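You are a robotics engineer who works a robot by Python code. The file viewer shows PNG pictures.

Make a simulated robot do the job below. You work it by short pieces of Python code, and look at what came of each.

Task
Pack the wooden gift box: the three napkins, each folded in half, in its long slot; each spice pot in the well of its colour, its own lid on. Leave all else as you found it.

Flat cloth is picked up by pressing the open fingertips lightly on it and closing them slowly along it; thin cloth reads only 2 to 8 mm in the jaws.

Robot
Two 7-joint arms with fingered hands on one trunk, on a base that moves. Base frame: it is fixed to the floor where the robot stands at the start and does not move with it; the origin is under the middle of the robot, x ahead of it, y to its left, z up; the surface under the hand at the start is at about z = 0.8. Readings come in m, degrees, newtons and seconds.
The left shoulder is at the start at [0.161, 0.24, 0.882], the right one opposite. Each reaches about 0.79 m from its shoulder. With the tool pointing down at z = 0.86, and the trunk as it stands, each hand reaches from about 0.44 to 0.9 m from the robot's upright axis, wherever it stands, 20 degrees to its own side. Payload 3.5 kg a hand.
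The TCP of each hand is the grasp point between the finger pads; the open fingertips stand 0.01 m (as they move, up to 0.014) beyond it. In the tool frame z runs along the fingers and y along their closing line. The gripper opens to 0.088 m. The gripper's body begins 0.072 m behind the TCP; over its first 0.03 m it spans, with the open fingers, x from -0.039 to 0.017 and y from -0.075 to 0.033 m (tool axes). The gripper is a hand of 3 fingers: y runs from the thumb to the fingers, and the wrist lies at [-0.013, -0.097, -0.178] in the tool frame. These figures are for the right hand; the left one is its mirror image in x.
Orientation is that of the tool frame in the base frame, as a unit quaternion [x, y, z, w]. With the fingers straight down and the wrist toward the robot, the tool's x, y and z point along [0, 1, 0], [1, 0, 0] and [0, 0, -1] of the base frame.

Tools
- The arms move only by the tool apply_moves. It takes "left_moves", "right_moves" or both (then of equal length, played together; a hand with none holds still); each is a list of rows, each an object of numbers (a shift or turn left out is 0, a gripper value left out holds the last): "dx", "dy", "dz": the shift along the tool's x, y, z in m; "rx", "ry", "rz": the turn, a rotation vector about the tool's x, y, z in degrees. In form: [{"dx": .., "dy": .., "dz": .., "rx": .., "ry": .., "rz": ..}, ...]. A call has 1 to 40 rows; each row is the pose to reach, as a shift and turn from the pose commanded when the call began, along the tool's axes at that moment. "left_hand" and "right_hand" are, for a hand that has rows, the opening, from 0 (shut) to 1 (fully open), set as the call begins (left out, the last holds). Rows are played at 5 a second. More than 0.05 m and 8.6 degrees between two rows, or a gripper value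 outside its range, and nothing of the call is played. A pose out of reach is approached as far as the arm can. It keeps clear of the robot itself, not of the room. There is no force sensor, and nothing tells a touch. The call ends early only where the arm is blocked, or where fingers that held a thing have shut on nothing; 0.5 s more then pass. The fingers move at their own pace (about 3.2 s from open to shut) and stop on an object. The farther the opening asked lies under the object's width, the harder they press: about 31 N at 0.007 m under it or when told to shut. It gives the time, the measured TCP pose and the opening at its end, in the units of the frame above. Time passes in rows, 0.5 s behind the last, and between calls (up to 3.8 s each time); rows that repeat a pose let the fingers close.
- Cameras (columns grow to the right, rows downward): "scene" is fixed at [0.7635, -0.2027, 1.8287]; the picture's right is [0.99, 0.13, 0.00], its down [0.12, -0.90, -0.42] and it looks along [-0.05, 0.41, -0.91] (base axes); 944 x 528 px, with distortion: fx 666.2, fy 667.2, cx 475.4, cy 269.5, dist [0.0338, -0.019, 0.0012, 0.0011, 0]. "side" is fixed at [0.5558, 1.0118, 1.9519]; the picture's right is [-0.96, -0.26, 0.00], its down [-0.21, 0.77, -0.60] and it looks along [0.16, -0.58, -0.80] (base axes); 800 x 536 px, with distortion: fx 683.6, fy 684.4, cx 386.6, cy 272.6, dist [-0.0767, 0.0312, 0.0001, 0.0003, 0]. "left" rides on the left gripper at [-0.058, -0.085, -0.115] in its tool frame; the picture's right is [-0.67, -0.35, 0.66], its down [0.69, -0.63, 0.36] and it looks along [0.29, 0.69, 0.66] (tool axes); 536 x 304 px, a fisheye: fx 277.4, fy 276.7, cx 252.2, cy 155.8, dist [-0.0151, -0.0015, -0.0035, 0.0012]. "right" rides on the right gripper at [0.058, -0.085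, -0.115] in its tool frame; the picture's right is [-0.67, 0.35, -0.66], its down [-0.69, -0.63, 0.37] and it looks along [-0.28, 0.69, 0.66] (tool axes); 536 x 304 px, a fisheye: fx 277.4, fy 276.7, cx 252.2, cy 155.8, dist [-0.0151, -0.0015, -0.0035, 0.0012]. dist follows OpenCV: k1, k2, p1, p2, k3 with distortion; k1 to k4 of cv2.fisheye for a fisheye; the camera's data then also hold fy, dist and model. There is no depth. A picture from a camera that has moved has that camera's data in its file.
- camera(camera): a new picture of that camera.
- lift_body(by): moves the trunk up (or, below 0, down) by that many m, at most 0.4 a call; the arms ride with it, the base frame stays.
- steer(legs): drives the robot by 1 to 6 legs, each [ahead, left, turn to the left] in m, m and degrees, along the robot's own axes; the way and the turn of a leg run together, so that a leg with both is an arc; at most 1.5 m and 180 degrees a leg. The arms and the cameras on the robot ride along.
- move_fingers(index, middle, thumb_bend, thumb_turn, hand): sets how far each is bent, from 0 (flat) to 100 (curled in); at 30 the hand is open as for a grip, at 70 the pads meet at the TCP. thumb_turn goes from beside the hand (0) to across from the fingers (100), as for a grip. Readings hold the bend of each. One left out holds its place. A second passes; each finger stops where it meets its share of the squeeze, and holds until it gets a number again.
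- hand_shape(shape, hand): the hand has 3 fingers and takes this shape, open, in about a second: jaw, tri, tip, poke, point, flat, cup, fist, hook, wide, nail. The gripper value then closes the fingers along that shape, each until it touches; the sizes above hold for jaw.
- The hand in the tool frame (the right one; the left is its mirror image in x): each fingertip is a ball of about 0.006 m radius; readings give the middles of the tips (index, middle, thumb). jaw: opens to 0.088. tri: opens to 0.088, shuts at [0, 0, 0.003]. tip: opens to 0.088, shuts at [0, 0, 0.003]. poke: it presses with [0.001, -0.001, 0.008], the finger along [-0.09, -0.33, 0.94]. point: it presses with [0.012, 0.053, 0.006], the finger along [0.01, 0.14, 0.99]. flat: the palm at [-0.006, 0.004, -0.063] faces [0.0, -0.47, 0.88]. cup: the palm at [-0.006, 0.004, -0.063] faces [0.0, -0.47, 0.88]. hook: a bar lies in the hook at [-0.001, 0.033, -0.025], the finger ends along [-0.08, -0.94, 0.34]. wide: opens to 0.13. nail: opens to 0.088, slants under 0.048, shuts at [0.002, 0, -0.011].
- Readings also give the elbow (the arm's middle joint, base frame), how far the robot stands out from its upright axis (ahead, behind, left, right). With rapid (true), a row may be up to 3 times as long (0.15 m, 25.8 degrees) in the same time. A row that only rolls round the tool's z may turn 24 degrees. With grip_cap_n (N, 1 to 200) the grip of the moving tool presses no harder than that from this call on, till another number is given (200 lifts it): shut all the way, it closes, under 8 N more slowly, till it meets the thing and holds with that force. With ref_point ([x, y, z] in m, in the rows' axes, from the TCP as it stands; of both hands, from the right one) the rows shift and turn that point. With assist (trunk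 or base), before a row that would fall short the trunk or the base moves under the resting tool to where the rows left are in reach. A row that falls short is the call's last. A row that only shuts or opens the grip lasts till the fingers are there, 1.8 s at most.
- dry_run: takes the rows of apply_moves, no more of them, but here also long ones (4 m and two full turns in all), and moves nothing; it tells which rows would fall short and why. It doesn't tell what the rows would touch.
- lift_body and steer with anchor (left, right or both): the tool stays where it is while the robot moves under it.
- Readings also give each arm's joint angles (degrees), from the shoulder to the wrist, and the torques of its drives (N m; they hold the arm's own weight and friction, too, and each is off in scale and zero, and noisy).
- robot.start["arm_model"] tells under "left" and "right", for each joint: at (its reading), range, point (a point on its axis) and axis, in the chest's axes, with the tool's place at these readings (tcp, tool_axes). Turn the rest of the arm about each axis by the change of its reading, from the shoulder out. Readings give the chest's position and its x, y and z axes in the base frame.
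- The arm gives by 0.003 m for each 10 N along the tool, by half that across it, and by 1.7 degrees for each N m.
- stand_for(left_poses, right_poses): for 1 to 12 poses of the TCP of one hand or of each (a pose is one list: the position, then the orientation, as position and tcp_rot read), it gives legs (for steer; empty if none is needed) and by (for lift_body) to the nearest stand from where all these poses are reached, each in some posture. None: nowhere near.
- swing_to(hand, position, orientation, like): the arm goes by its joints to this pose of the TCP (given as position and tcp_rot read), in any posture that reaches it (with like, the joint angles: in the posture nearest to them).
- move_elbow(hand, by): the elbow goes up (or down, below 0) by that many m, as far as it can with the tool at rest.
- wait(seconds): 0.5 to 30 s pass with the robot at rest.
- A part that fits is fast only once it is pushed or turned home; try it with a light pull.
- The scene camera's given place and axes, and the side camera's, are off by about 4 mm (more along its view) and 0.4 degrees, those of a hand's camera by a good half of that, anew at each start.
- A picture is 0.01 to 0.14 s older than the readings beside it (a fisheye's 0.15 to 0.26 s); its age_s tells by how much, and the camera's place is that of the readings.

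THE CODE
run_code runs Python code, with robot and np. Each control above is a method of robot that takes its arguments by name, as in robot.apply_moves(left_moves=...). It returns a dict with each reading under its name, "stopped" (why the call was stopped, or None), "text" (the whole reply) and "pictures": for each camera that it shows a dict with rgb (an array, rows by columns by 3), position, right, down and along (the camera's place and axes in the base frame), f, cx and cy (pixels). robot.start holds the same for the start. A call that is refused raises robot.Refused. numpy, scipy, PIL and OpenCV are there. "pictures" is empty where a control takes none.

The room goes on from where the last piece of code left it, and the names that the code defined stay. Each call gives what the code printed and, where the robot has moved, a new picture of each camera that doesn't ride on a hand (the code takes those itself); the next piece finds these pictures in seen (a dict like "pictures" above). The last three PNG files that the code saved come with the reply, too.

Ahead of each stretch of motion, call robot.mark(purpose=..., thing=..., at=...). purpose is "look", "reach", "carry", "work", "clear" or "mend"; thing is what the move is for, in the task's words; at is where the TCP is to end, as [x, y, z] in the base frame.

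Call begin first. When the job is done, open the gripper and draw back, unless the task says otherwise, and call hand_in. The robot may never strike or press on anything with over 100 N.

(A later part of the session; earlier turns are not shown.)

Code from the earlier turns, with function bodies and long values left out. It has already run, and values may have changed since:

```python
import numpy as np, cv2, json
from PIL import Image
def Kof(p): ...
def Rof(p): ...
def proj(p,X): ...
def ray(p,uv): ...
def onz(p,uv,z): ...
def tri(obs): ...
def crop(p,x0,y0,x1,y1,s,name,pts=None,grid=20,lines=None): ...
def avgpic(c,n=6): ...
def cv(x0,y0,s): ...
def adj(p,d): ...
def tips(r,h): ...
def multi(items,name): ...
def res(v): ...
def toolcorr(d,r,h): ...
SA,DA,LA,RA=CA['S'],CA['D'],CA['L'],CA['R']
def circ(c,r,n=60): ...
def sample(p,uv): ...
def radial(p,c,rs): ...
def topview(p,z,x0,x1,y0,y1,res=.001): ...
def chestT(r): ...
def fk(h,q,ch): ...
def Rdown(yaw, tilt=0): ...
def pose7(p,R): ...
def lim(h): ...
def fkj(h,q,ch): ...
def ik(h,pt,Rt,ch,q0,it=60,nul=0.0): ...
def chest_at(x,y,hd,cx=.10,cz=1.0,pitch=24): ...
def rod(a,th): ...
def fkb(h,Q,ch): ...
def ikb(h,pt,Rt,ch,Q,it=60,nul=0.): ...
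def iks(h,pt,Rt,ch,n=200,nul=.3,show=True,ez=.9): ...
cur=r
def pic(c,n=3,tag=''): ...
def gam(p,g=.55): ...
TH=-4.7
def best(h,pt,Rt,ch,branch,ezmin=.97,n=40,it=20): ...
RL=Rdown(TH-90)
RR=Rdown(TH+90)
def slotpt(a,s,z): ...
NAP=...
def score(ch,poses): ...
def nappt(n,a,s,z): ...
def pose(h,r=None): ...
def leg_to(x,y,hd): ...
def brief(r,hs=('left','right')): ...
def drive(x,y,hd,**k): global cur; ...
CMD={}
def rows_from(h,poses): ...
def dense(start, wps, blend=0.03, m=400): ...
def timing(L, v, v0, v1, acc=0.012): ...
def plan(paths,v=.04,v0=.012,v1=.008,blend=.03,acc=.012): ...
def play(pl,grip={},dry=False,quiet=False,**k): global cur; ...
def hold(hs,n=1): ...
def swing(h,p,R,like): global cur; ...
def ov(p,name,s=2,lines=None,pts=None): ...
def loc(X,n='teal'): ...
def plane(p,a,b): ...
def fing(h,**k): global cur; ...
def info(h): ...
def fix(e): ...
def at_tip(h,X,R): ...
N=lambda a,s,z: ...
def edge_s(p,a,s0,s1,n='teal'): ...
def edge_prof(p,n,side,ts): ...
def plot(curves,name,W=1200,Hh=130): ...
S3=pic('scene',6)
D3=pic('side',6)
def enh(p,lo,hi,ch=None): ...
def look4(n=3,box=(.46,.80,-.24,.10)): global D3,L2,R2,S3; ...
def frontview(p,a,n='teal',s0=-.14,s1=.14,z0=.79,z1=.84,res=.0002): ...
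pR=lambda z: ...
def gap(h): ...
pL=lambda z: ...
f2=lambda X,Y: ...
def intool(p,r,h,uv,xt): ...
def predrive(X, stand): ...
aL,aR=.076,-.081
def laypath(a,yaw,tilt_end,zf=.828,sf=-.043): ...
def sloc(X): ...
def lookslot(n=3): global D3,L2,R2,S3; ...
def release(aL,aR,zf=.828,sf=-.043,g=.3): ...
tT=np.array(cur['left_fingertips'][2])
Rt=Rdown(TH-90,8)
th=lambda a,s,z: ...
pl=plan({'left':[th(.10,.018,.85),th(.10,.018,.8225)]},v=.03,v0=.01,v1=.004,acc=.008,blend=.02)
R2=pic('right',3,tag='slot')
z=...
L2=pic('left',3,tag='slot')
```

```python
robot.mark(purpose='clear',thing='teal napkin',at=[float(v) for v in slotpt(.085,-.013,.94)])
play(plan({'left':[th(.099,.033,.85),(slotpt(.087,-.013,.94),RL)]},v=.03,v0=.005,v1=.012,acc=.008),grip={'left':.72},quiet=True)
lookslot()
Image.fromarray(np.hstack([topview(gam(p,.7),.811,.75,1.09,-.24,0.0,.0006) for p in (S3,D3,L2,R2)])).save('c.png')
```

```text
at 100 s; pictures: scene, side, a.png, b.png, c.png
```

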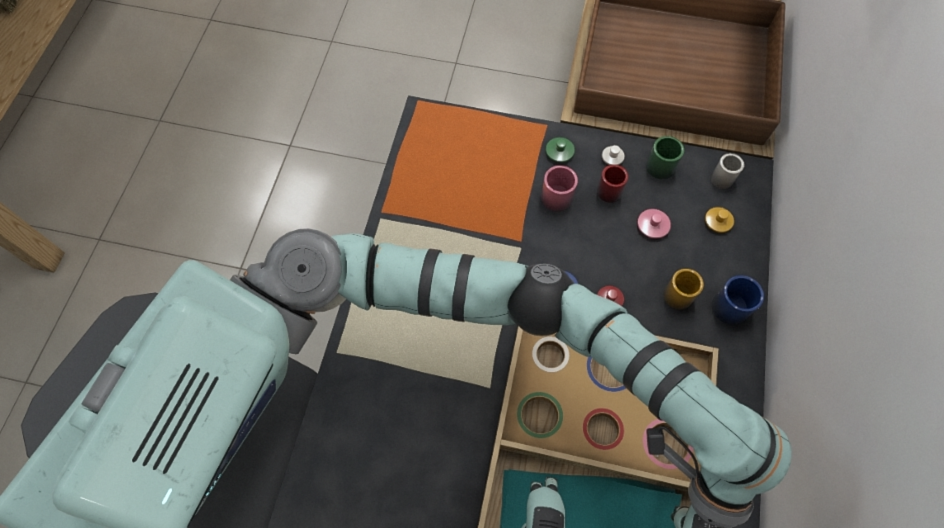

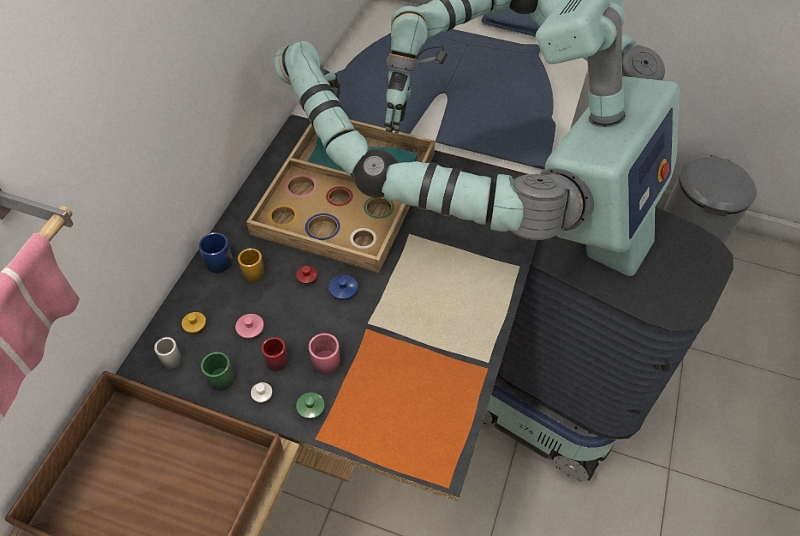

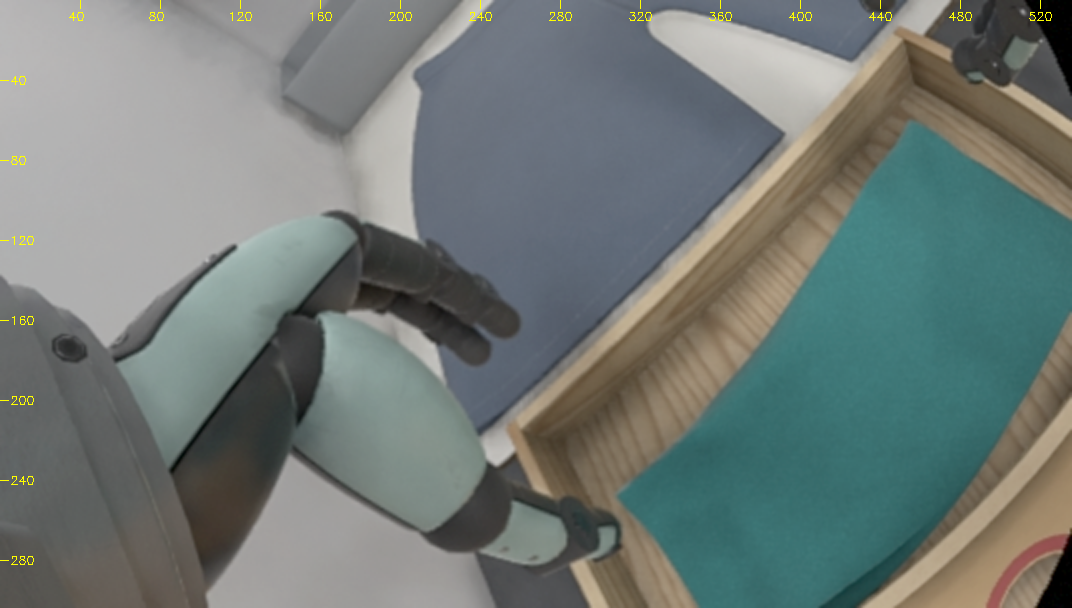

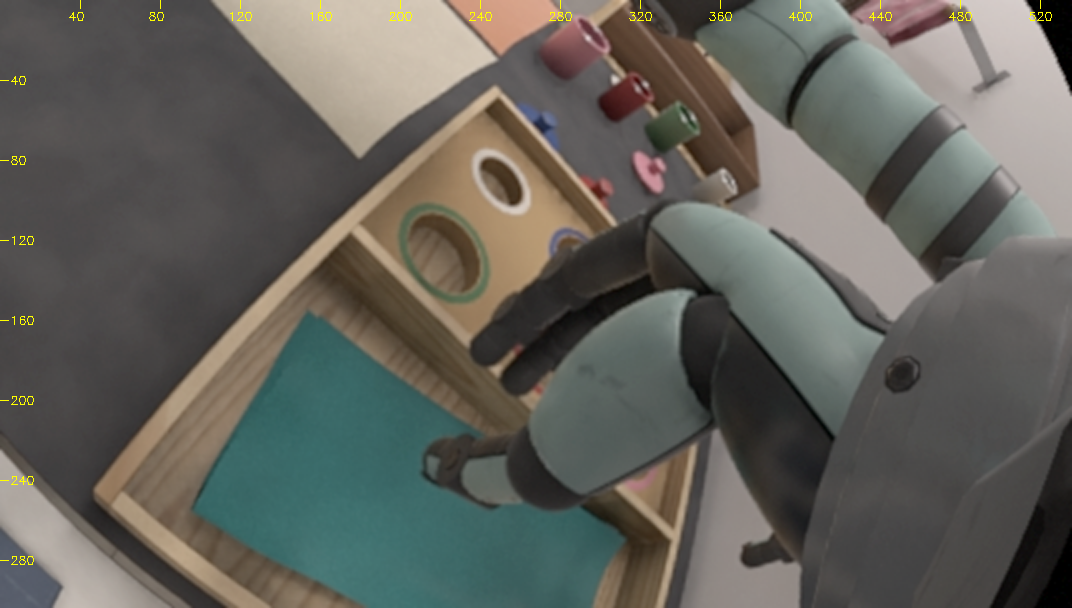

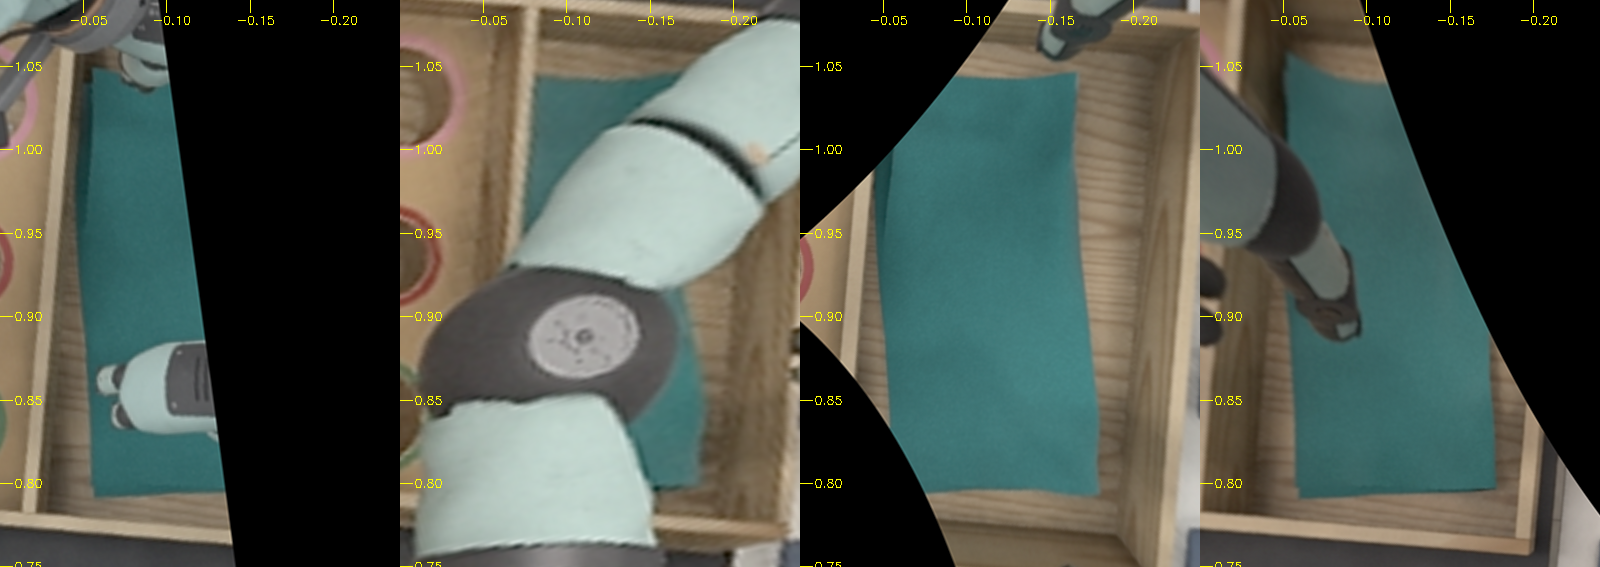

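```python
S3=pic('scene',8);R2=pic('right',8,tag='slot');L2=pic('left',8,tag='slot')
crop(enh(S3,0,130),560,440,720,528,8,'a.png',grid=10)
crop(enh(R2,0,130),230,220,360,304,9,'b.png',grid=10)
crop(enh(L2,0,170),380,200,536,304,7,'c.png',grid=10)
```

```text
at 100 s; pictures: a.png, b.png, c.png
```

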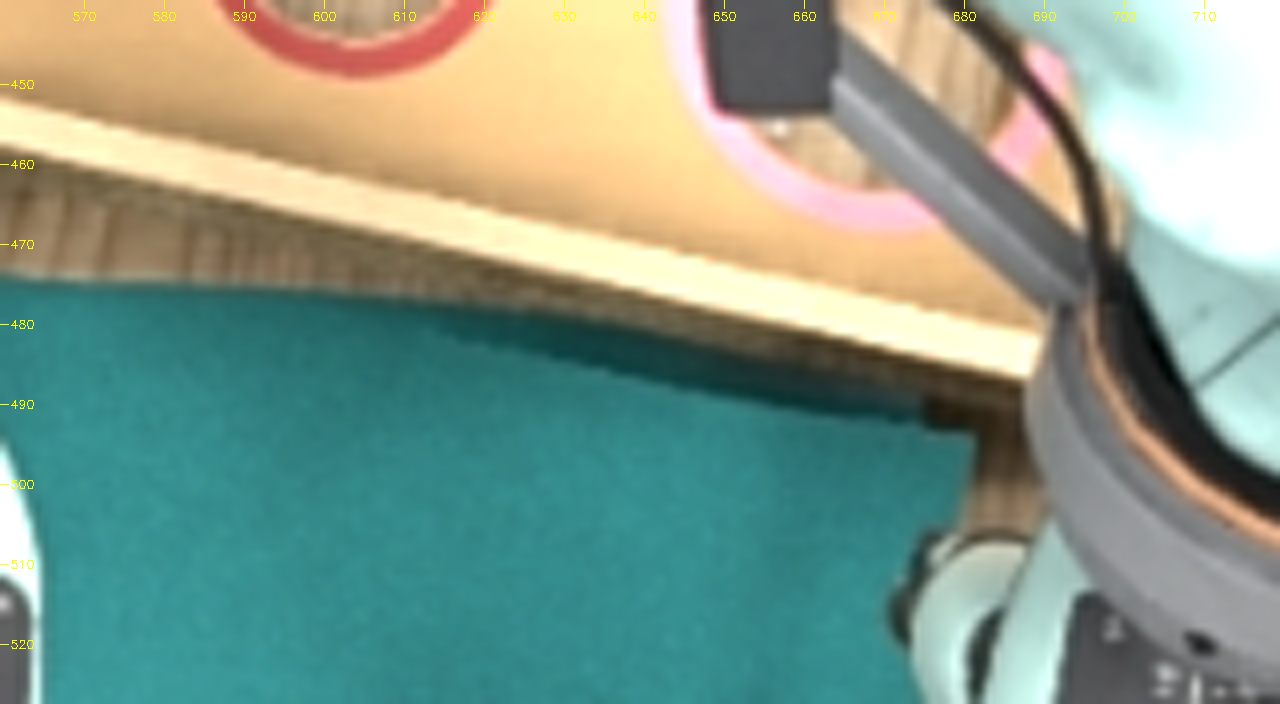

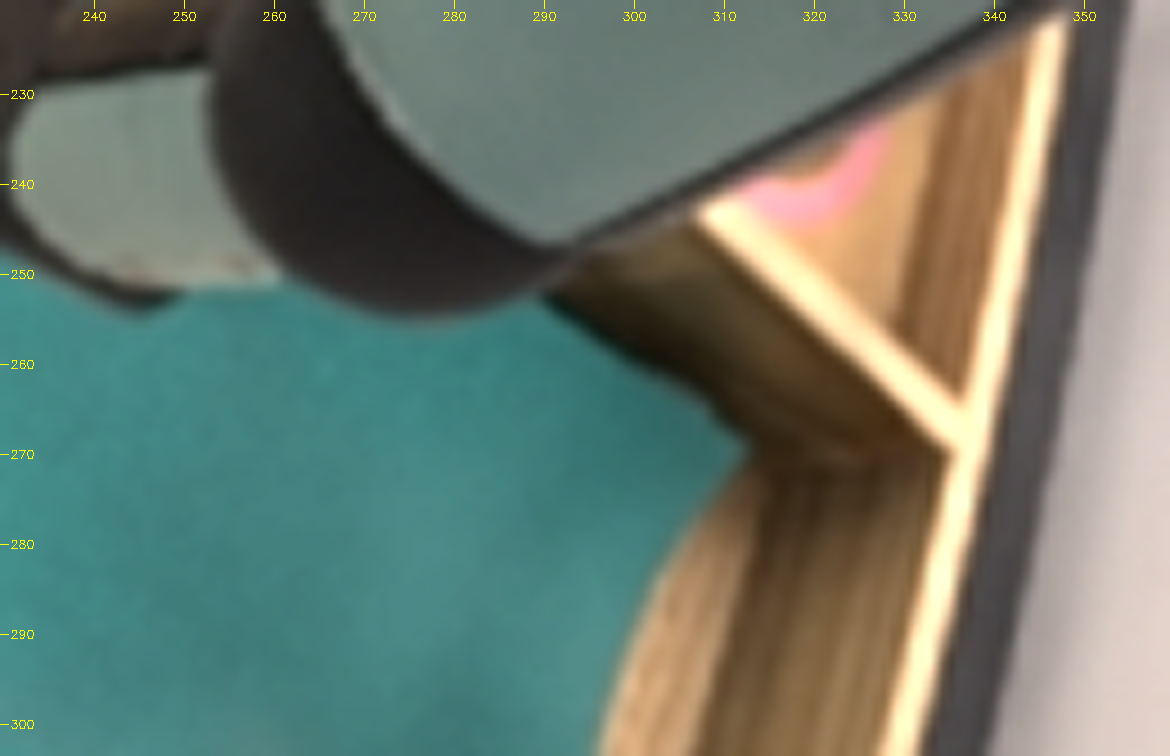

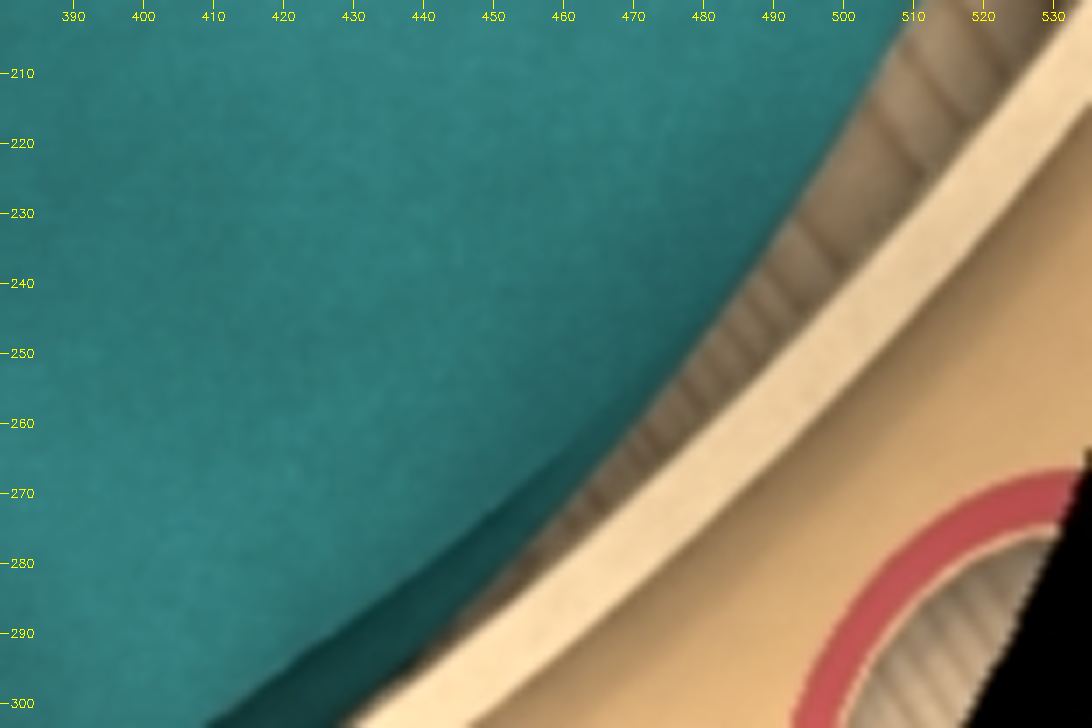

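```python
NN='cream'
def midline(n,a):
    return (np.mean([edge_prof(p,n,'+s',[a-.01,a,a+.01]) for p in (SA,DA)])-np.mean([edge_prof(p,n,'-s',[a-.01,a,a+.01]) for p in (SA,DA)]))/2
HA=.08
for n in ['cream','orange']: print(n,midline(n,HA),midline(n,-HA))
mL,mR=midline(NN,HA),midline(NN,-HA)
robot.mark(purpose='reach',thing='cream napkin',at=[float(v) for v in N(0,0,.809)])
drive(.125,.26,-20)
RLp=Rdown(TH-90,.7); RRp=Rdown(TH+90,.7)
pL=lambda z:(N(HA,mL,z),RLp); pR=lambda z:(N(-HA,mR,z),RRp)
pl=plan({'left':[pL(.865),pL(.8087)],'right':[pR(.865),pR(.8087)]},v=.03,v0=.012,v1=.0025,acc=.006,blend=.03)
r=play(pl,dry=True)
if 'every row' in r['text']:
    play(pl,grip={'left':.65,'right':.65}); info('left'); info('right'); print(cur['left_fingertips'],cur['right_fingertips'])
```

```text
cream -0.0007889748617421685 0.0031711970074151455
orange -0.0005509570449615739 0.0031871810324143254
t 102.6 stopped None base [0.1256, 0.2612, -19.9] chest [0.1858, 0.2388, 1.027]
  left [0.8194 0.1687 0.9421] yaw -95.2 z [ 0.004 -0.002 -1.   ] open 0.0634 bend [41.0, 41.0, 42.0, 99.0] q [97.0, 45.3, -43.8, 53.2, 131.1, -102.0, -15.1] elb [0.623, 0.437, 1.035]
  right [0.6504 0.1826 0.9412] yaw 85.6 z [ 0.006 -0.    -1.   ] open 0.0251 bend [58.0, 58.0, 59.0, 100.0] q [124.3, 33.1, -88.9, 74.5, -60.0, 68.0, 112.3] elb [0.43, -0.1, 1.136]
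12 rows; every row is in reach
left fingertips at the last pose, as now bent (base frame): [[0.716, 0.156, 0.804], [0.73, 0.154, 0.805], [0.727, 0.232, 0.805]]
right fingertips at the last pose, as now bent (base frame): [[0.561, 0.23, 0.805], [0.575, 0.228, 0.806], [0.563, 0.19, 0.805]]
t 105.4 stopped None base [0.1257, 0.2611, -19.9] chest [0.185, 0.2384, 1.0272]
  left [0.7231 0.1926 0.8098] yaw -95.0 z [-0.   -0.01 -1.  ] open 0.0597 bend [44.0, 44.0, 43.0, 99.0] q [70.9, 55.4, -41.9, 91.9, 116.0, -80.9, -9.1] elb [0.595, 0.534, 0.944]
  right [0.5645 0.2096 0.8101] yaw 85.4 z [-0.004  0.012 -1.   ] open 0.0591 bend [44.0, 45.0, 43.0, 99.0] q [116.9, 34.5, -97.8, 99.8, -68.3, 38.5, 136.4] elb [0.433, -0.121, 1.095]
left t 105.4 None [0.7231, 0.1926, 0.8098] open 0.0597 [44.0, 44.0, 43.0, 99.0] tips [[0.0743, -0.0358, 0.8063], [0.0898, -0.0365, 0.8075], [0.0802, 0.0345, 0.8067]] tq [11.28, 5.89, 3.91, 1.15]
right t 105.4 None [0.5645, 0.2096, 0.8101] open 0.0591 [44.0, 45.0, 43.0, 99.0] tips [[-0.0848, 0.0374, 0.8061], [-0.0708, 0.0369, 0.806], [-0.0799, -0.0327, 0.8064]] tq [11.68, 5.15, 5.79, -1.81]
[[-0.0052, 0.0341, 0.0038], [0.0103, 0.0348, 0.0027], [0.0003, -0.0362, 0.0027]] [[0.005, 0.0351, 0.0044], [-0.009, 0.0345, 0.0045], [0.0002, -0.035, 0.0033]]
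at 105 s; pictures: scene, side
```

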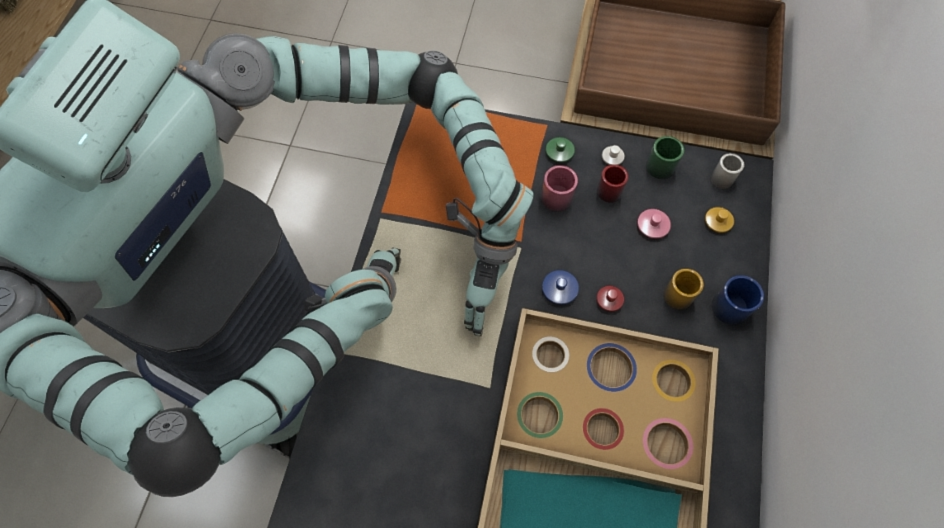

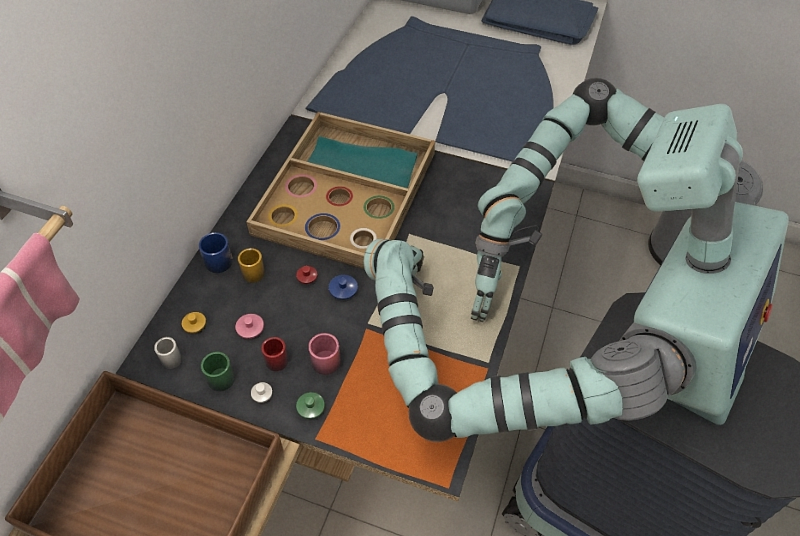

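```python
robot.mark(purpose='work',thing='cream napkin',at=[float(v) for v in N(0,0,.809)])
fing('right',index=62,middle=60,thumb_bend=60); fing('left',index=62,middle=60,thumb_bend=60)
def lookn(n=3):
    global L2,R2,S3,D3
    L2=pic('left',n,tag=NN);R2=pic('right',n,tag=NN);S3=pic('scene',n);D3=pic('side',n)
    ov(L2,'a.png'); ov(R2,'b.png'); c=NAP[NN]
    ims=[topview(p,.801,c[0]-.15,c[0]+.15,c[1]-.15,c[1]+.15,.0006) for p in (S3,D3,SA)]
    Image.fromarray(np.hstack(ims)).save('c.png')
lookn()
for a in [-.12,-.08,-.04,0,.04,.08,.12]:
    print(a,[edge_s(p,a,.085,.131,NN) for p in (S3,D3,SA)],[edge_s(p,a,-.085,-.131,NN) for p in (S3,D3,SA)])
```

```text
right t 106.7 None [0.5648, 0.2081, 0.8109] open 0.0261 [62.0, 59.0, 56.0, 100.0] tips [[-0.0843, 0.0159, 0.8076], [-0.0705, 0.0184, 0.8066], [-0.079, -0.0256, 0.8073]] tq [10.85, 2.5, 6.66, -1.14]
left t 107.6 None [0.7228, 0.1908, 0.8104] open 0.0188 [61.0, 57.0, 58.0, 100.0] tips [[0.0744, -0.018, 0.8061], [0.0884, -0.0241, 0.8072], [0.0775, 0.0148, 0.8076]] tq [10.22, 7.0, 4.1, 0.9]
-0.12 [0.1288, 0.1168, 0.1273] [-0.1156, -0.1141, -0.1225]
-0.08 [0.1255, 0.1258, 0.1276] [-0.1123, -0.1279, -0.121]
-0.04 [0.1234, 0.1231, 0.1288] [-0.1141, -0.1192, -0.1222]
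0 [0.1195, 0.1198, 0.1288] [-0.1156, -0.1153, -0.124]
0.04 [0.1132, 0.0907, 0.1258] [-0.1159, -0.1159, -0.1249]
0.08 [0.1156, 0.0901, 0.1237] [-0.1156, -0.1153, -0.1252]
0.12 [0.1021, 0.1021, 0.1231] [-0.1174, -0.1171, -0.127]
at 108 s; pictures: scene, side, a.png, b.png, c.png
```

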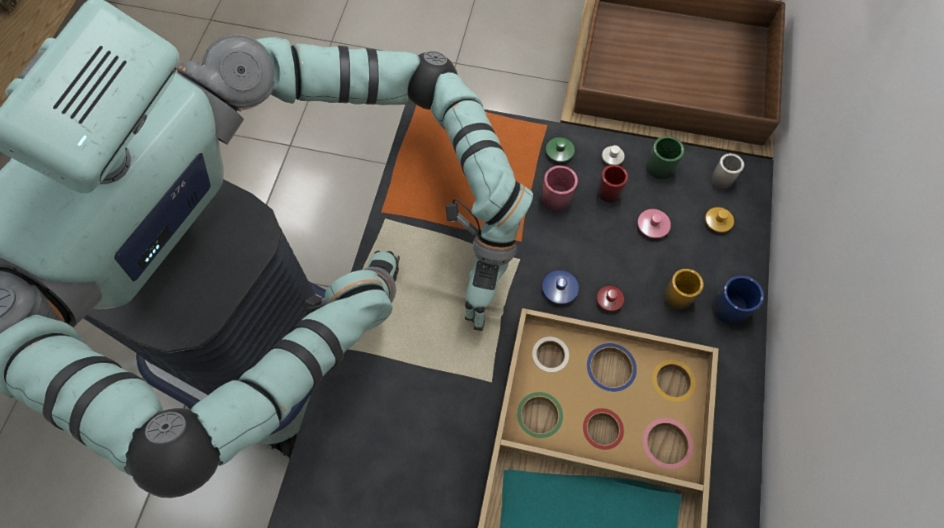

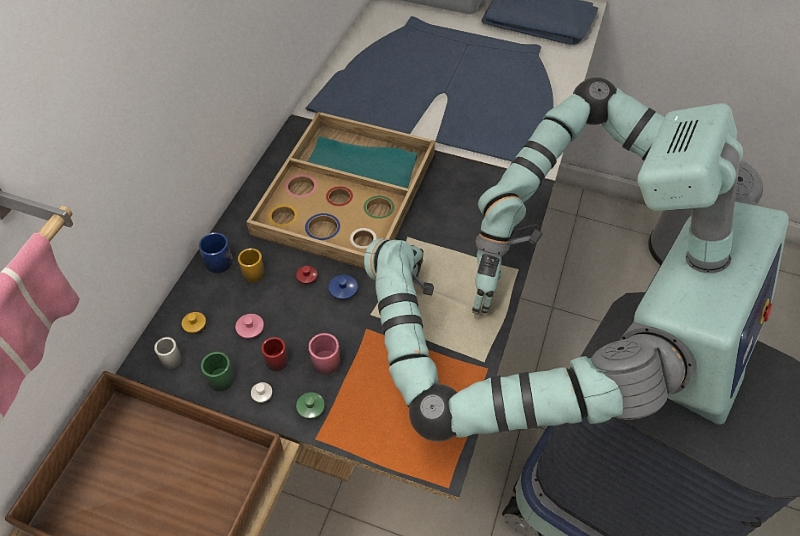

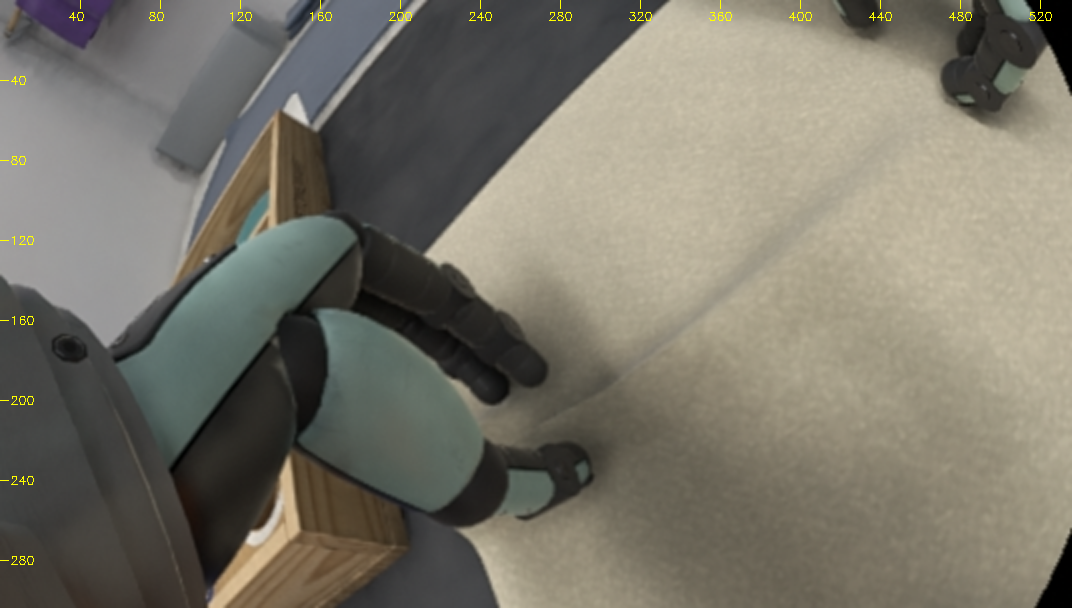

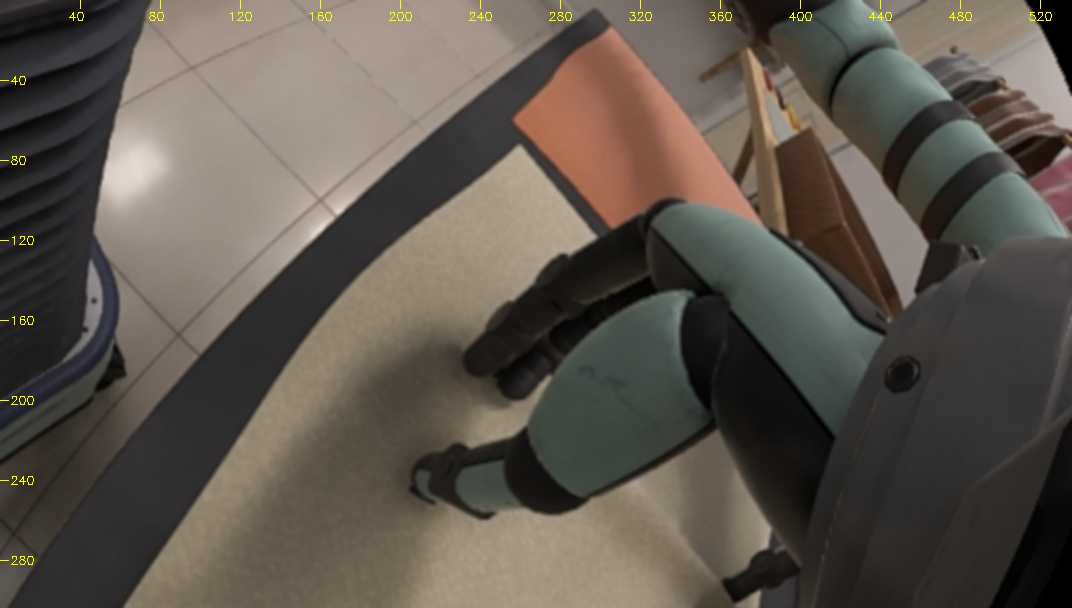

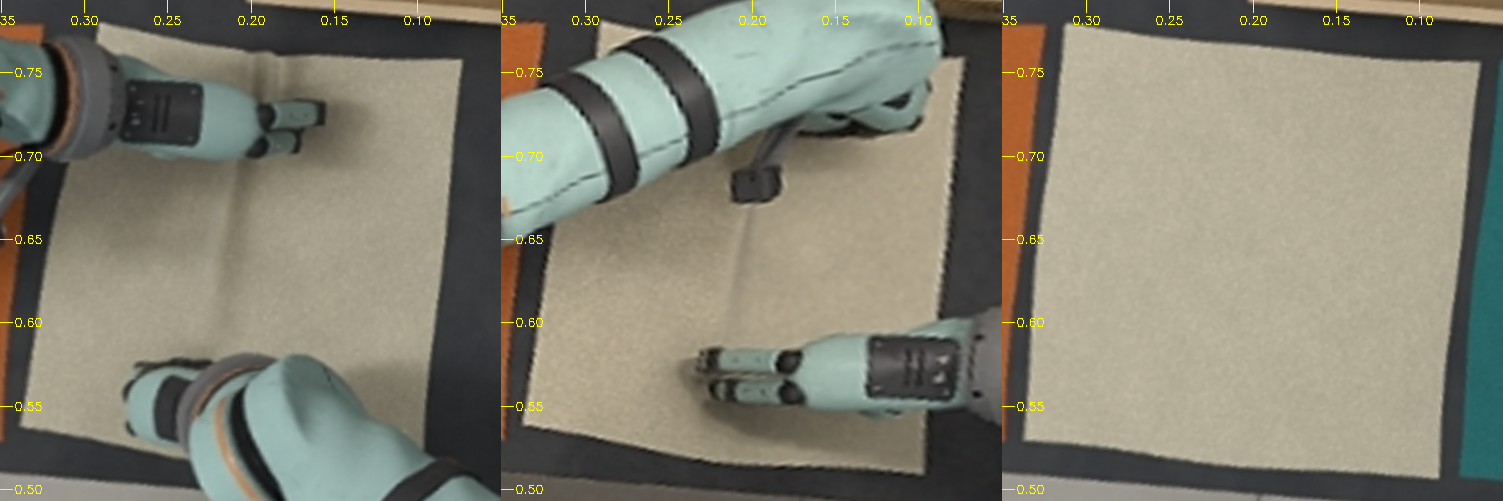

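```python
fing('left',index=71,middle=69,thumb_bend=76); print(gap('left'),cur['left_fingertips'])
L2=pic('left',2,tag=NN); crop(L2,200,100,400,304,5,'a.png')
```

```text
left t 108.5 None [0.7227, 0.1917, 0.8108] open 0.0 [66.0, 65.0, 71.0, 100.0] tips [[0.0747, -0.0113, 0.8065], [0.0889, -0.0141, 0.8069], [0.0762, 0.0027, 0.8084]] tq [10.85, 5.58, 3.73, 0.57]
[14.2 21.1] [[-0.0047, 0.0087, 0.0044], [0.0096, 0.0114, 0.0041], [-0.0032, -0.0053, 0.0023]]
at 109 s; pictures: scene, side, a.png
```

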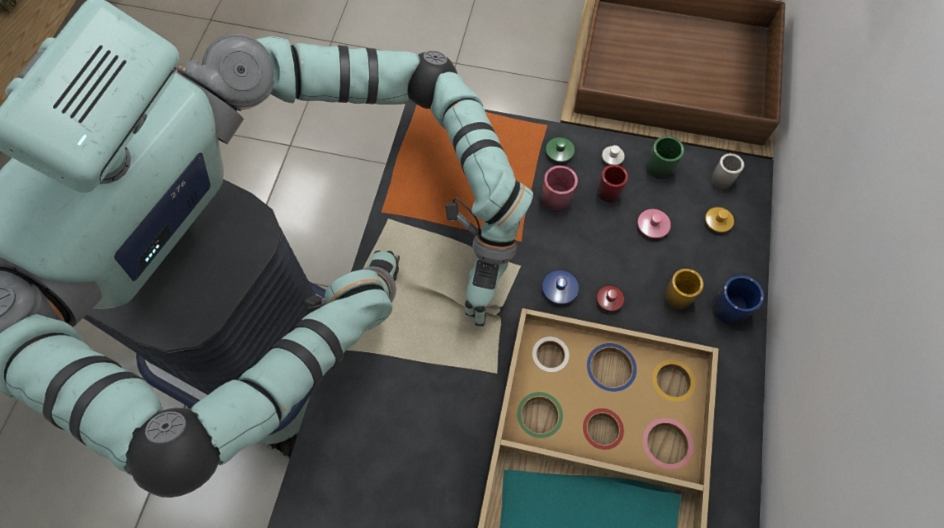

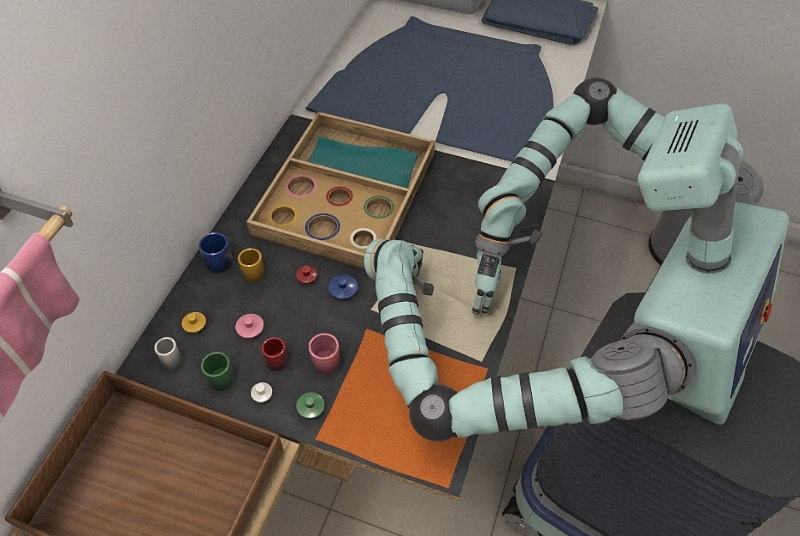

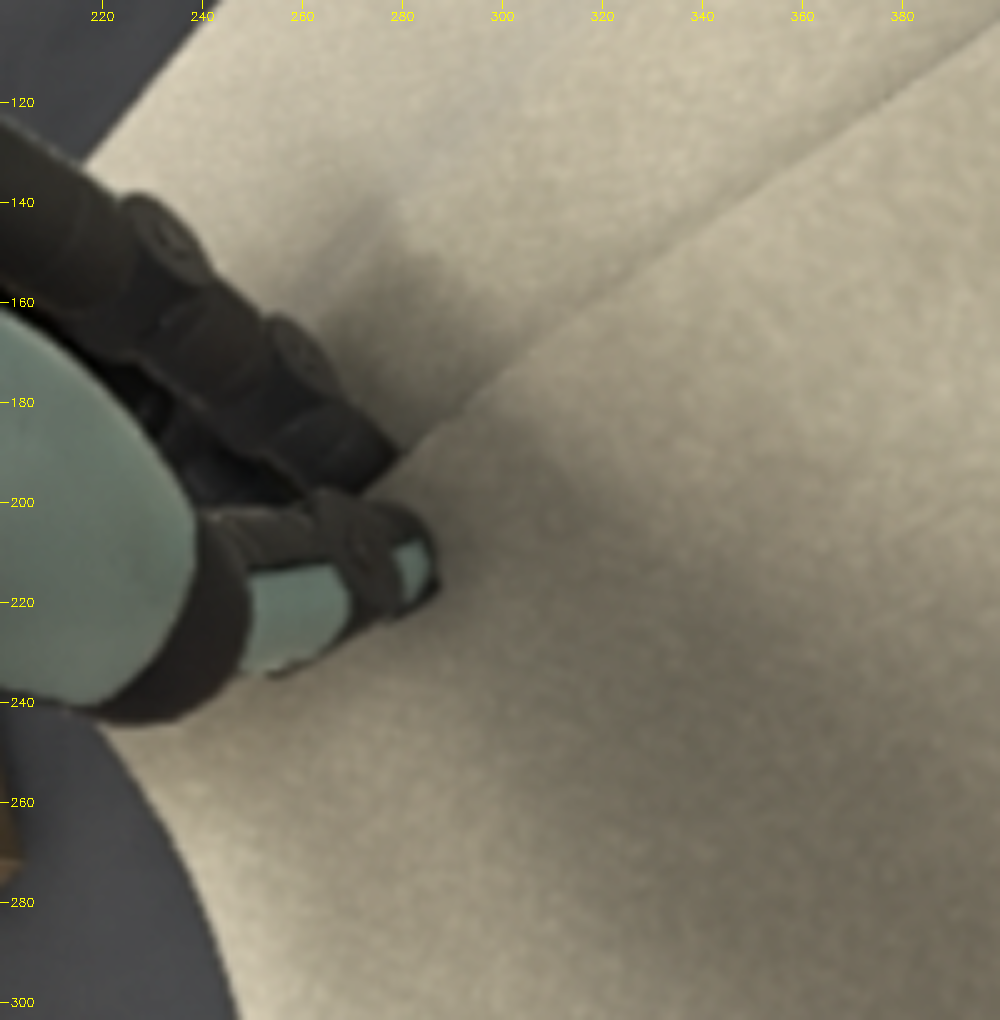

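```python
play(plan({'left':[pL(.848)],'right':[pR(.83)]},v=.01,v0=.003,v1=.006,acc=.004),quiet=True); info('left'); print(gap('left'),cur['left_fingertips'])
lookn()
for a in [-.12,-.08,-.04,0,.04,.08,.12]:
    print(a,[edge_s(p,a,.06,.131,NN) for p in (S3,D3)],[edge_s(p,a,-.06,-.131,NN) for p in (S3,D3)])
```

```text
left t 110.3 None [0.7238, 0.1932, 0.8473] open 0.0 [66.0, 68.0, 72.0, 100.0] tips [[0.0756, -0.0097, 0.843], [0.091, -0.0082, 0.8426], [0.0761, 0.002, 0.8448]] tq [13.11, 5.38, 6.13, 1.27]
[11.9 18.2] [[-0.0047, 0.0087, 0.0044], [0.0107, 0.0071, 0.0048], [-0.0043, -0.003, 0.0025]]
-0.12 [0.0738, 0.0699] [-0.1128, -0.0642]
-0.08 [0.1236, 0.1239] [-0.1131, -0.0888]
-0.04 [0.1182, 0.1182] [-0.1077, -0.1068]
0 [0.1119, 0.1119] [-0.1032, -0.1038]
0.04 [0.102, 0.0708] [-0.0978, -0.0975]
0.08 [0.1047, 0.0603] [-0.09, -0.0909]
0.12 [0.0807, 0.0798] [-0.0828, -0.1281]
at 110 s; pictures: scene, side, a.png, b.png, c.png
```

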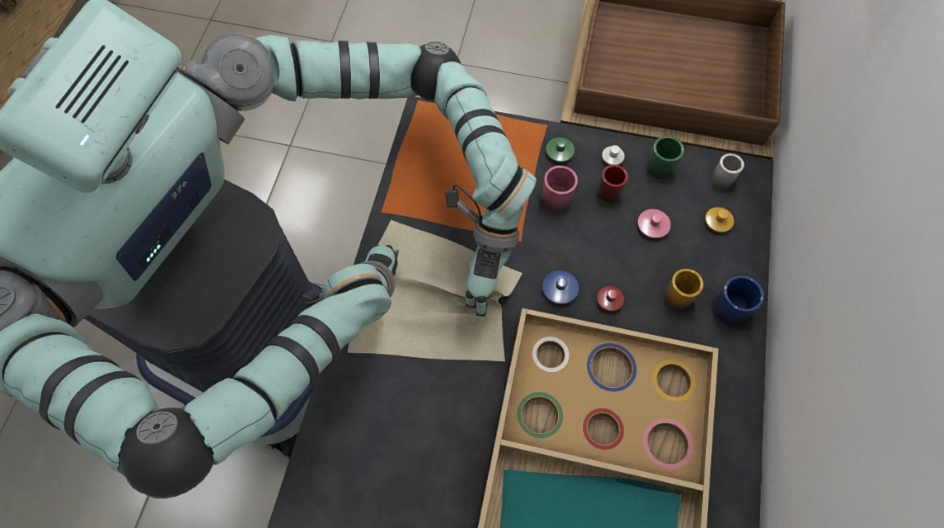

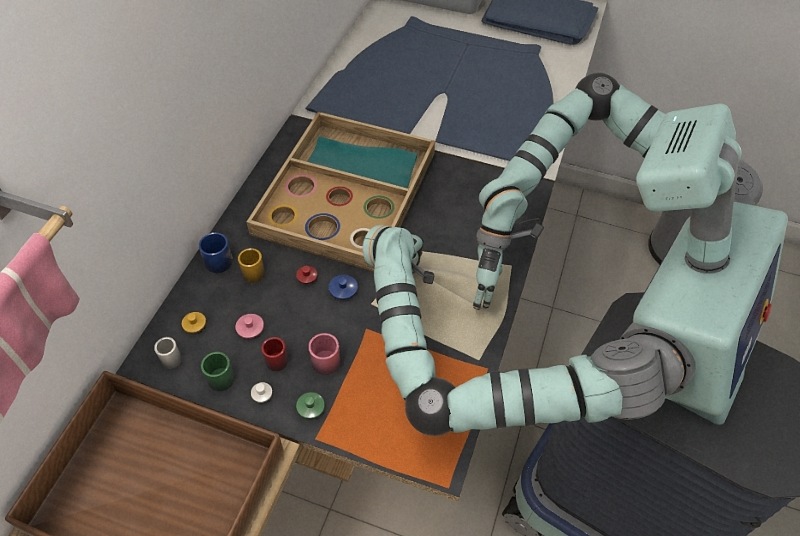

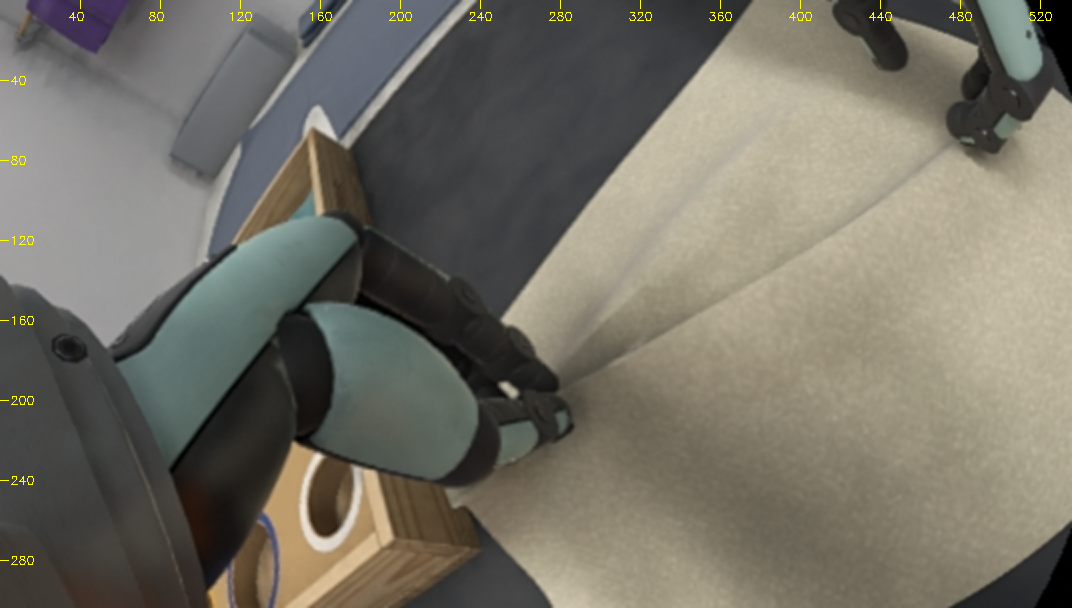

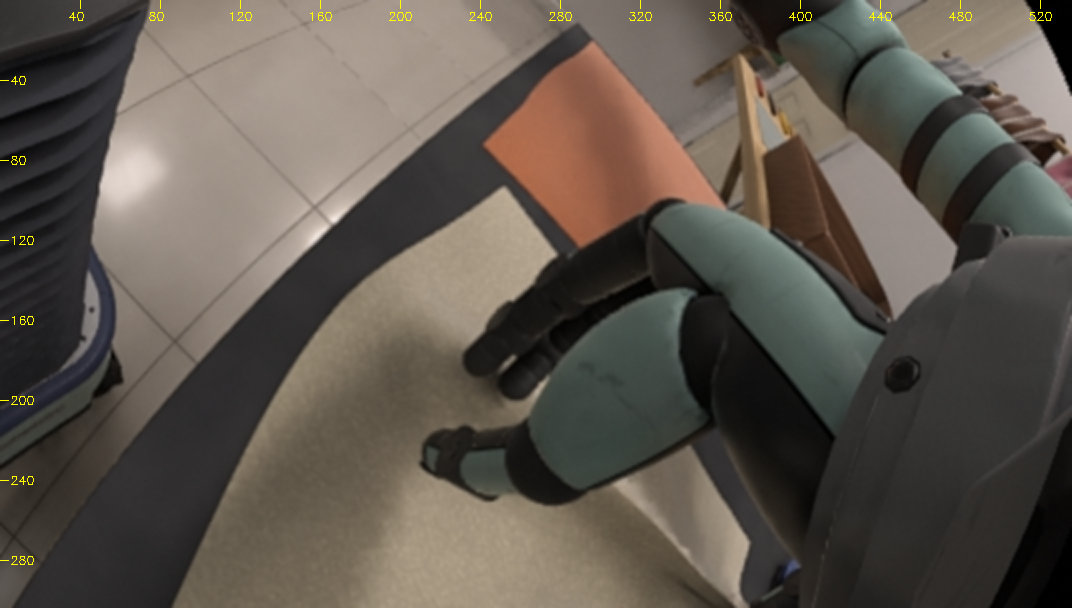

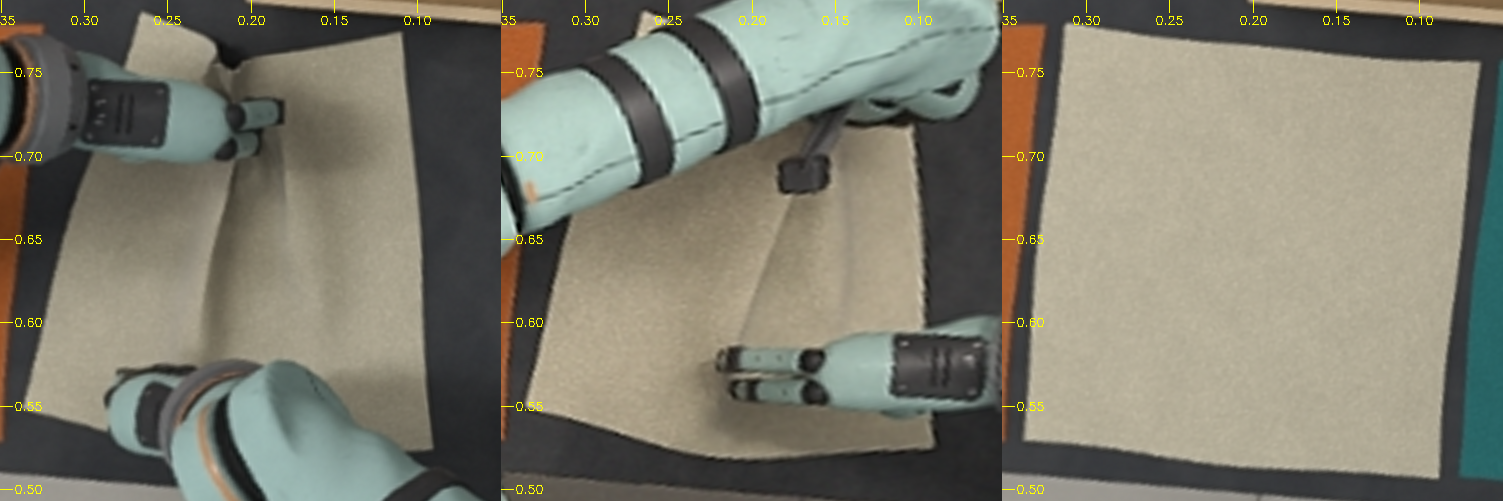

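```python
import inspect
print(brief(cur) if callable(brief) else '')
```

```text
t 110.3 stopped None base [0.1257, 0.2611, -19.9] chest [0.1862, 0.2381, 1.0269]
  left [0.7238 0.1932 0.8473] yaw -94.9 z [-0.003 -0.012 -1.   ] open 0.0 bend [66.0, 68.0, 72.0, 100.0] q [74.8, 57.4, -41.6, 92.8, 120.1, -84.0, -5.8] elb [0.6, 0.534, 0.965]
  right [0.5646 0.2094 0.8299] yaw 85.4 z [-0.003  0.014 -1.   ] open 0.0182 bend [62.0, 59.0, 60.0, 100.0] q [118.7, 35.8, -96.4, 100.6, -67.2, 40.4, 136.2] elb [0.429, -0.124, 1.106]
None
at 110 s; pictures: none, as the robot has not moved
```

```python
lookn(); print(HA,mL,mR,gap('left'),gap('right'))
```

```text
0.08 -0.0007889748617421685 0.0031711970074151455 [11.9 18.2] [33.3 37. ]
at 110 s; pictures: a.png, b.png, c.png
```

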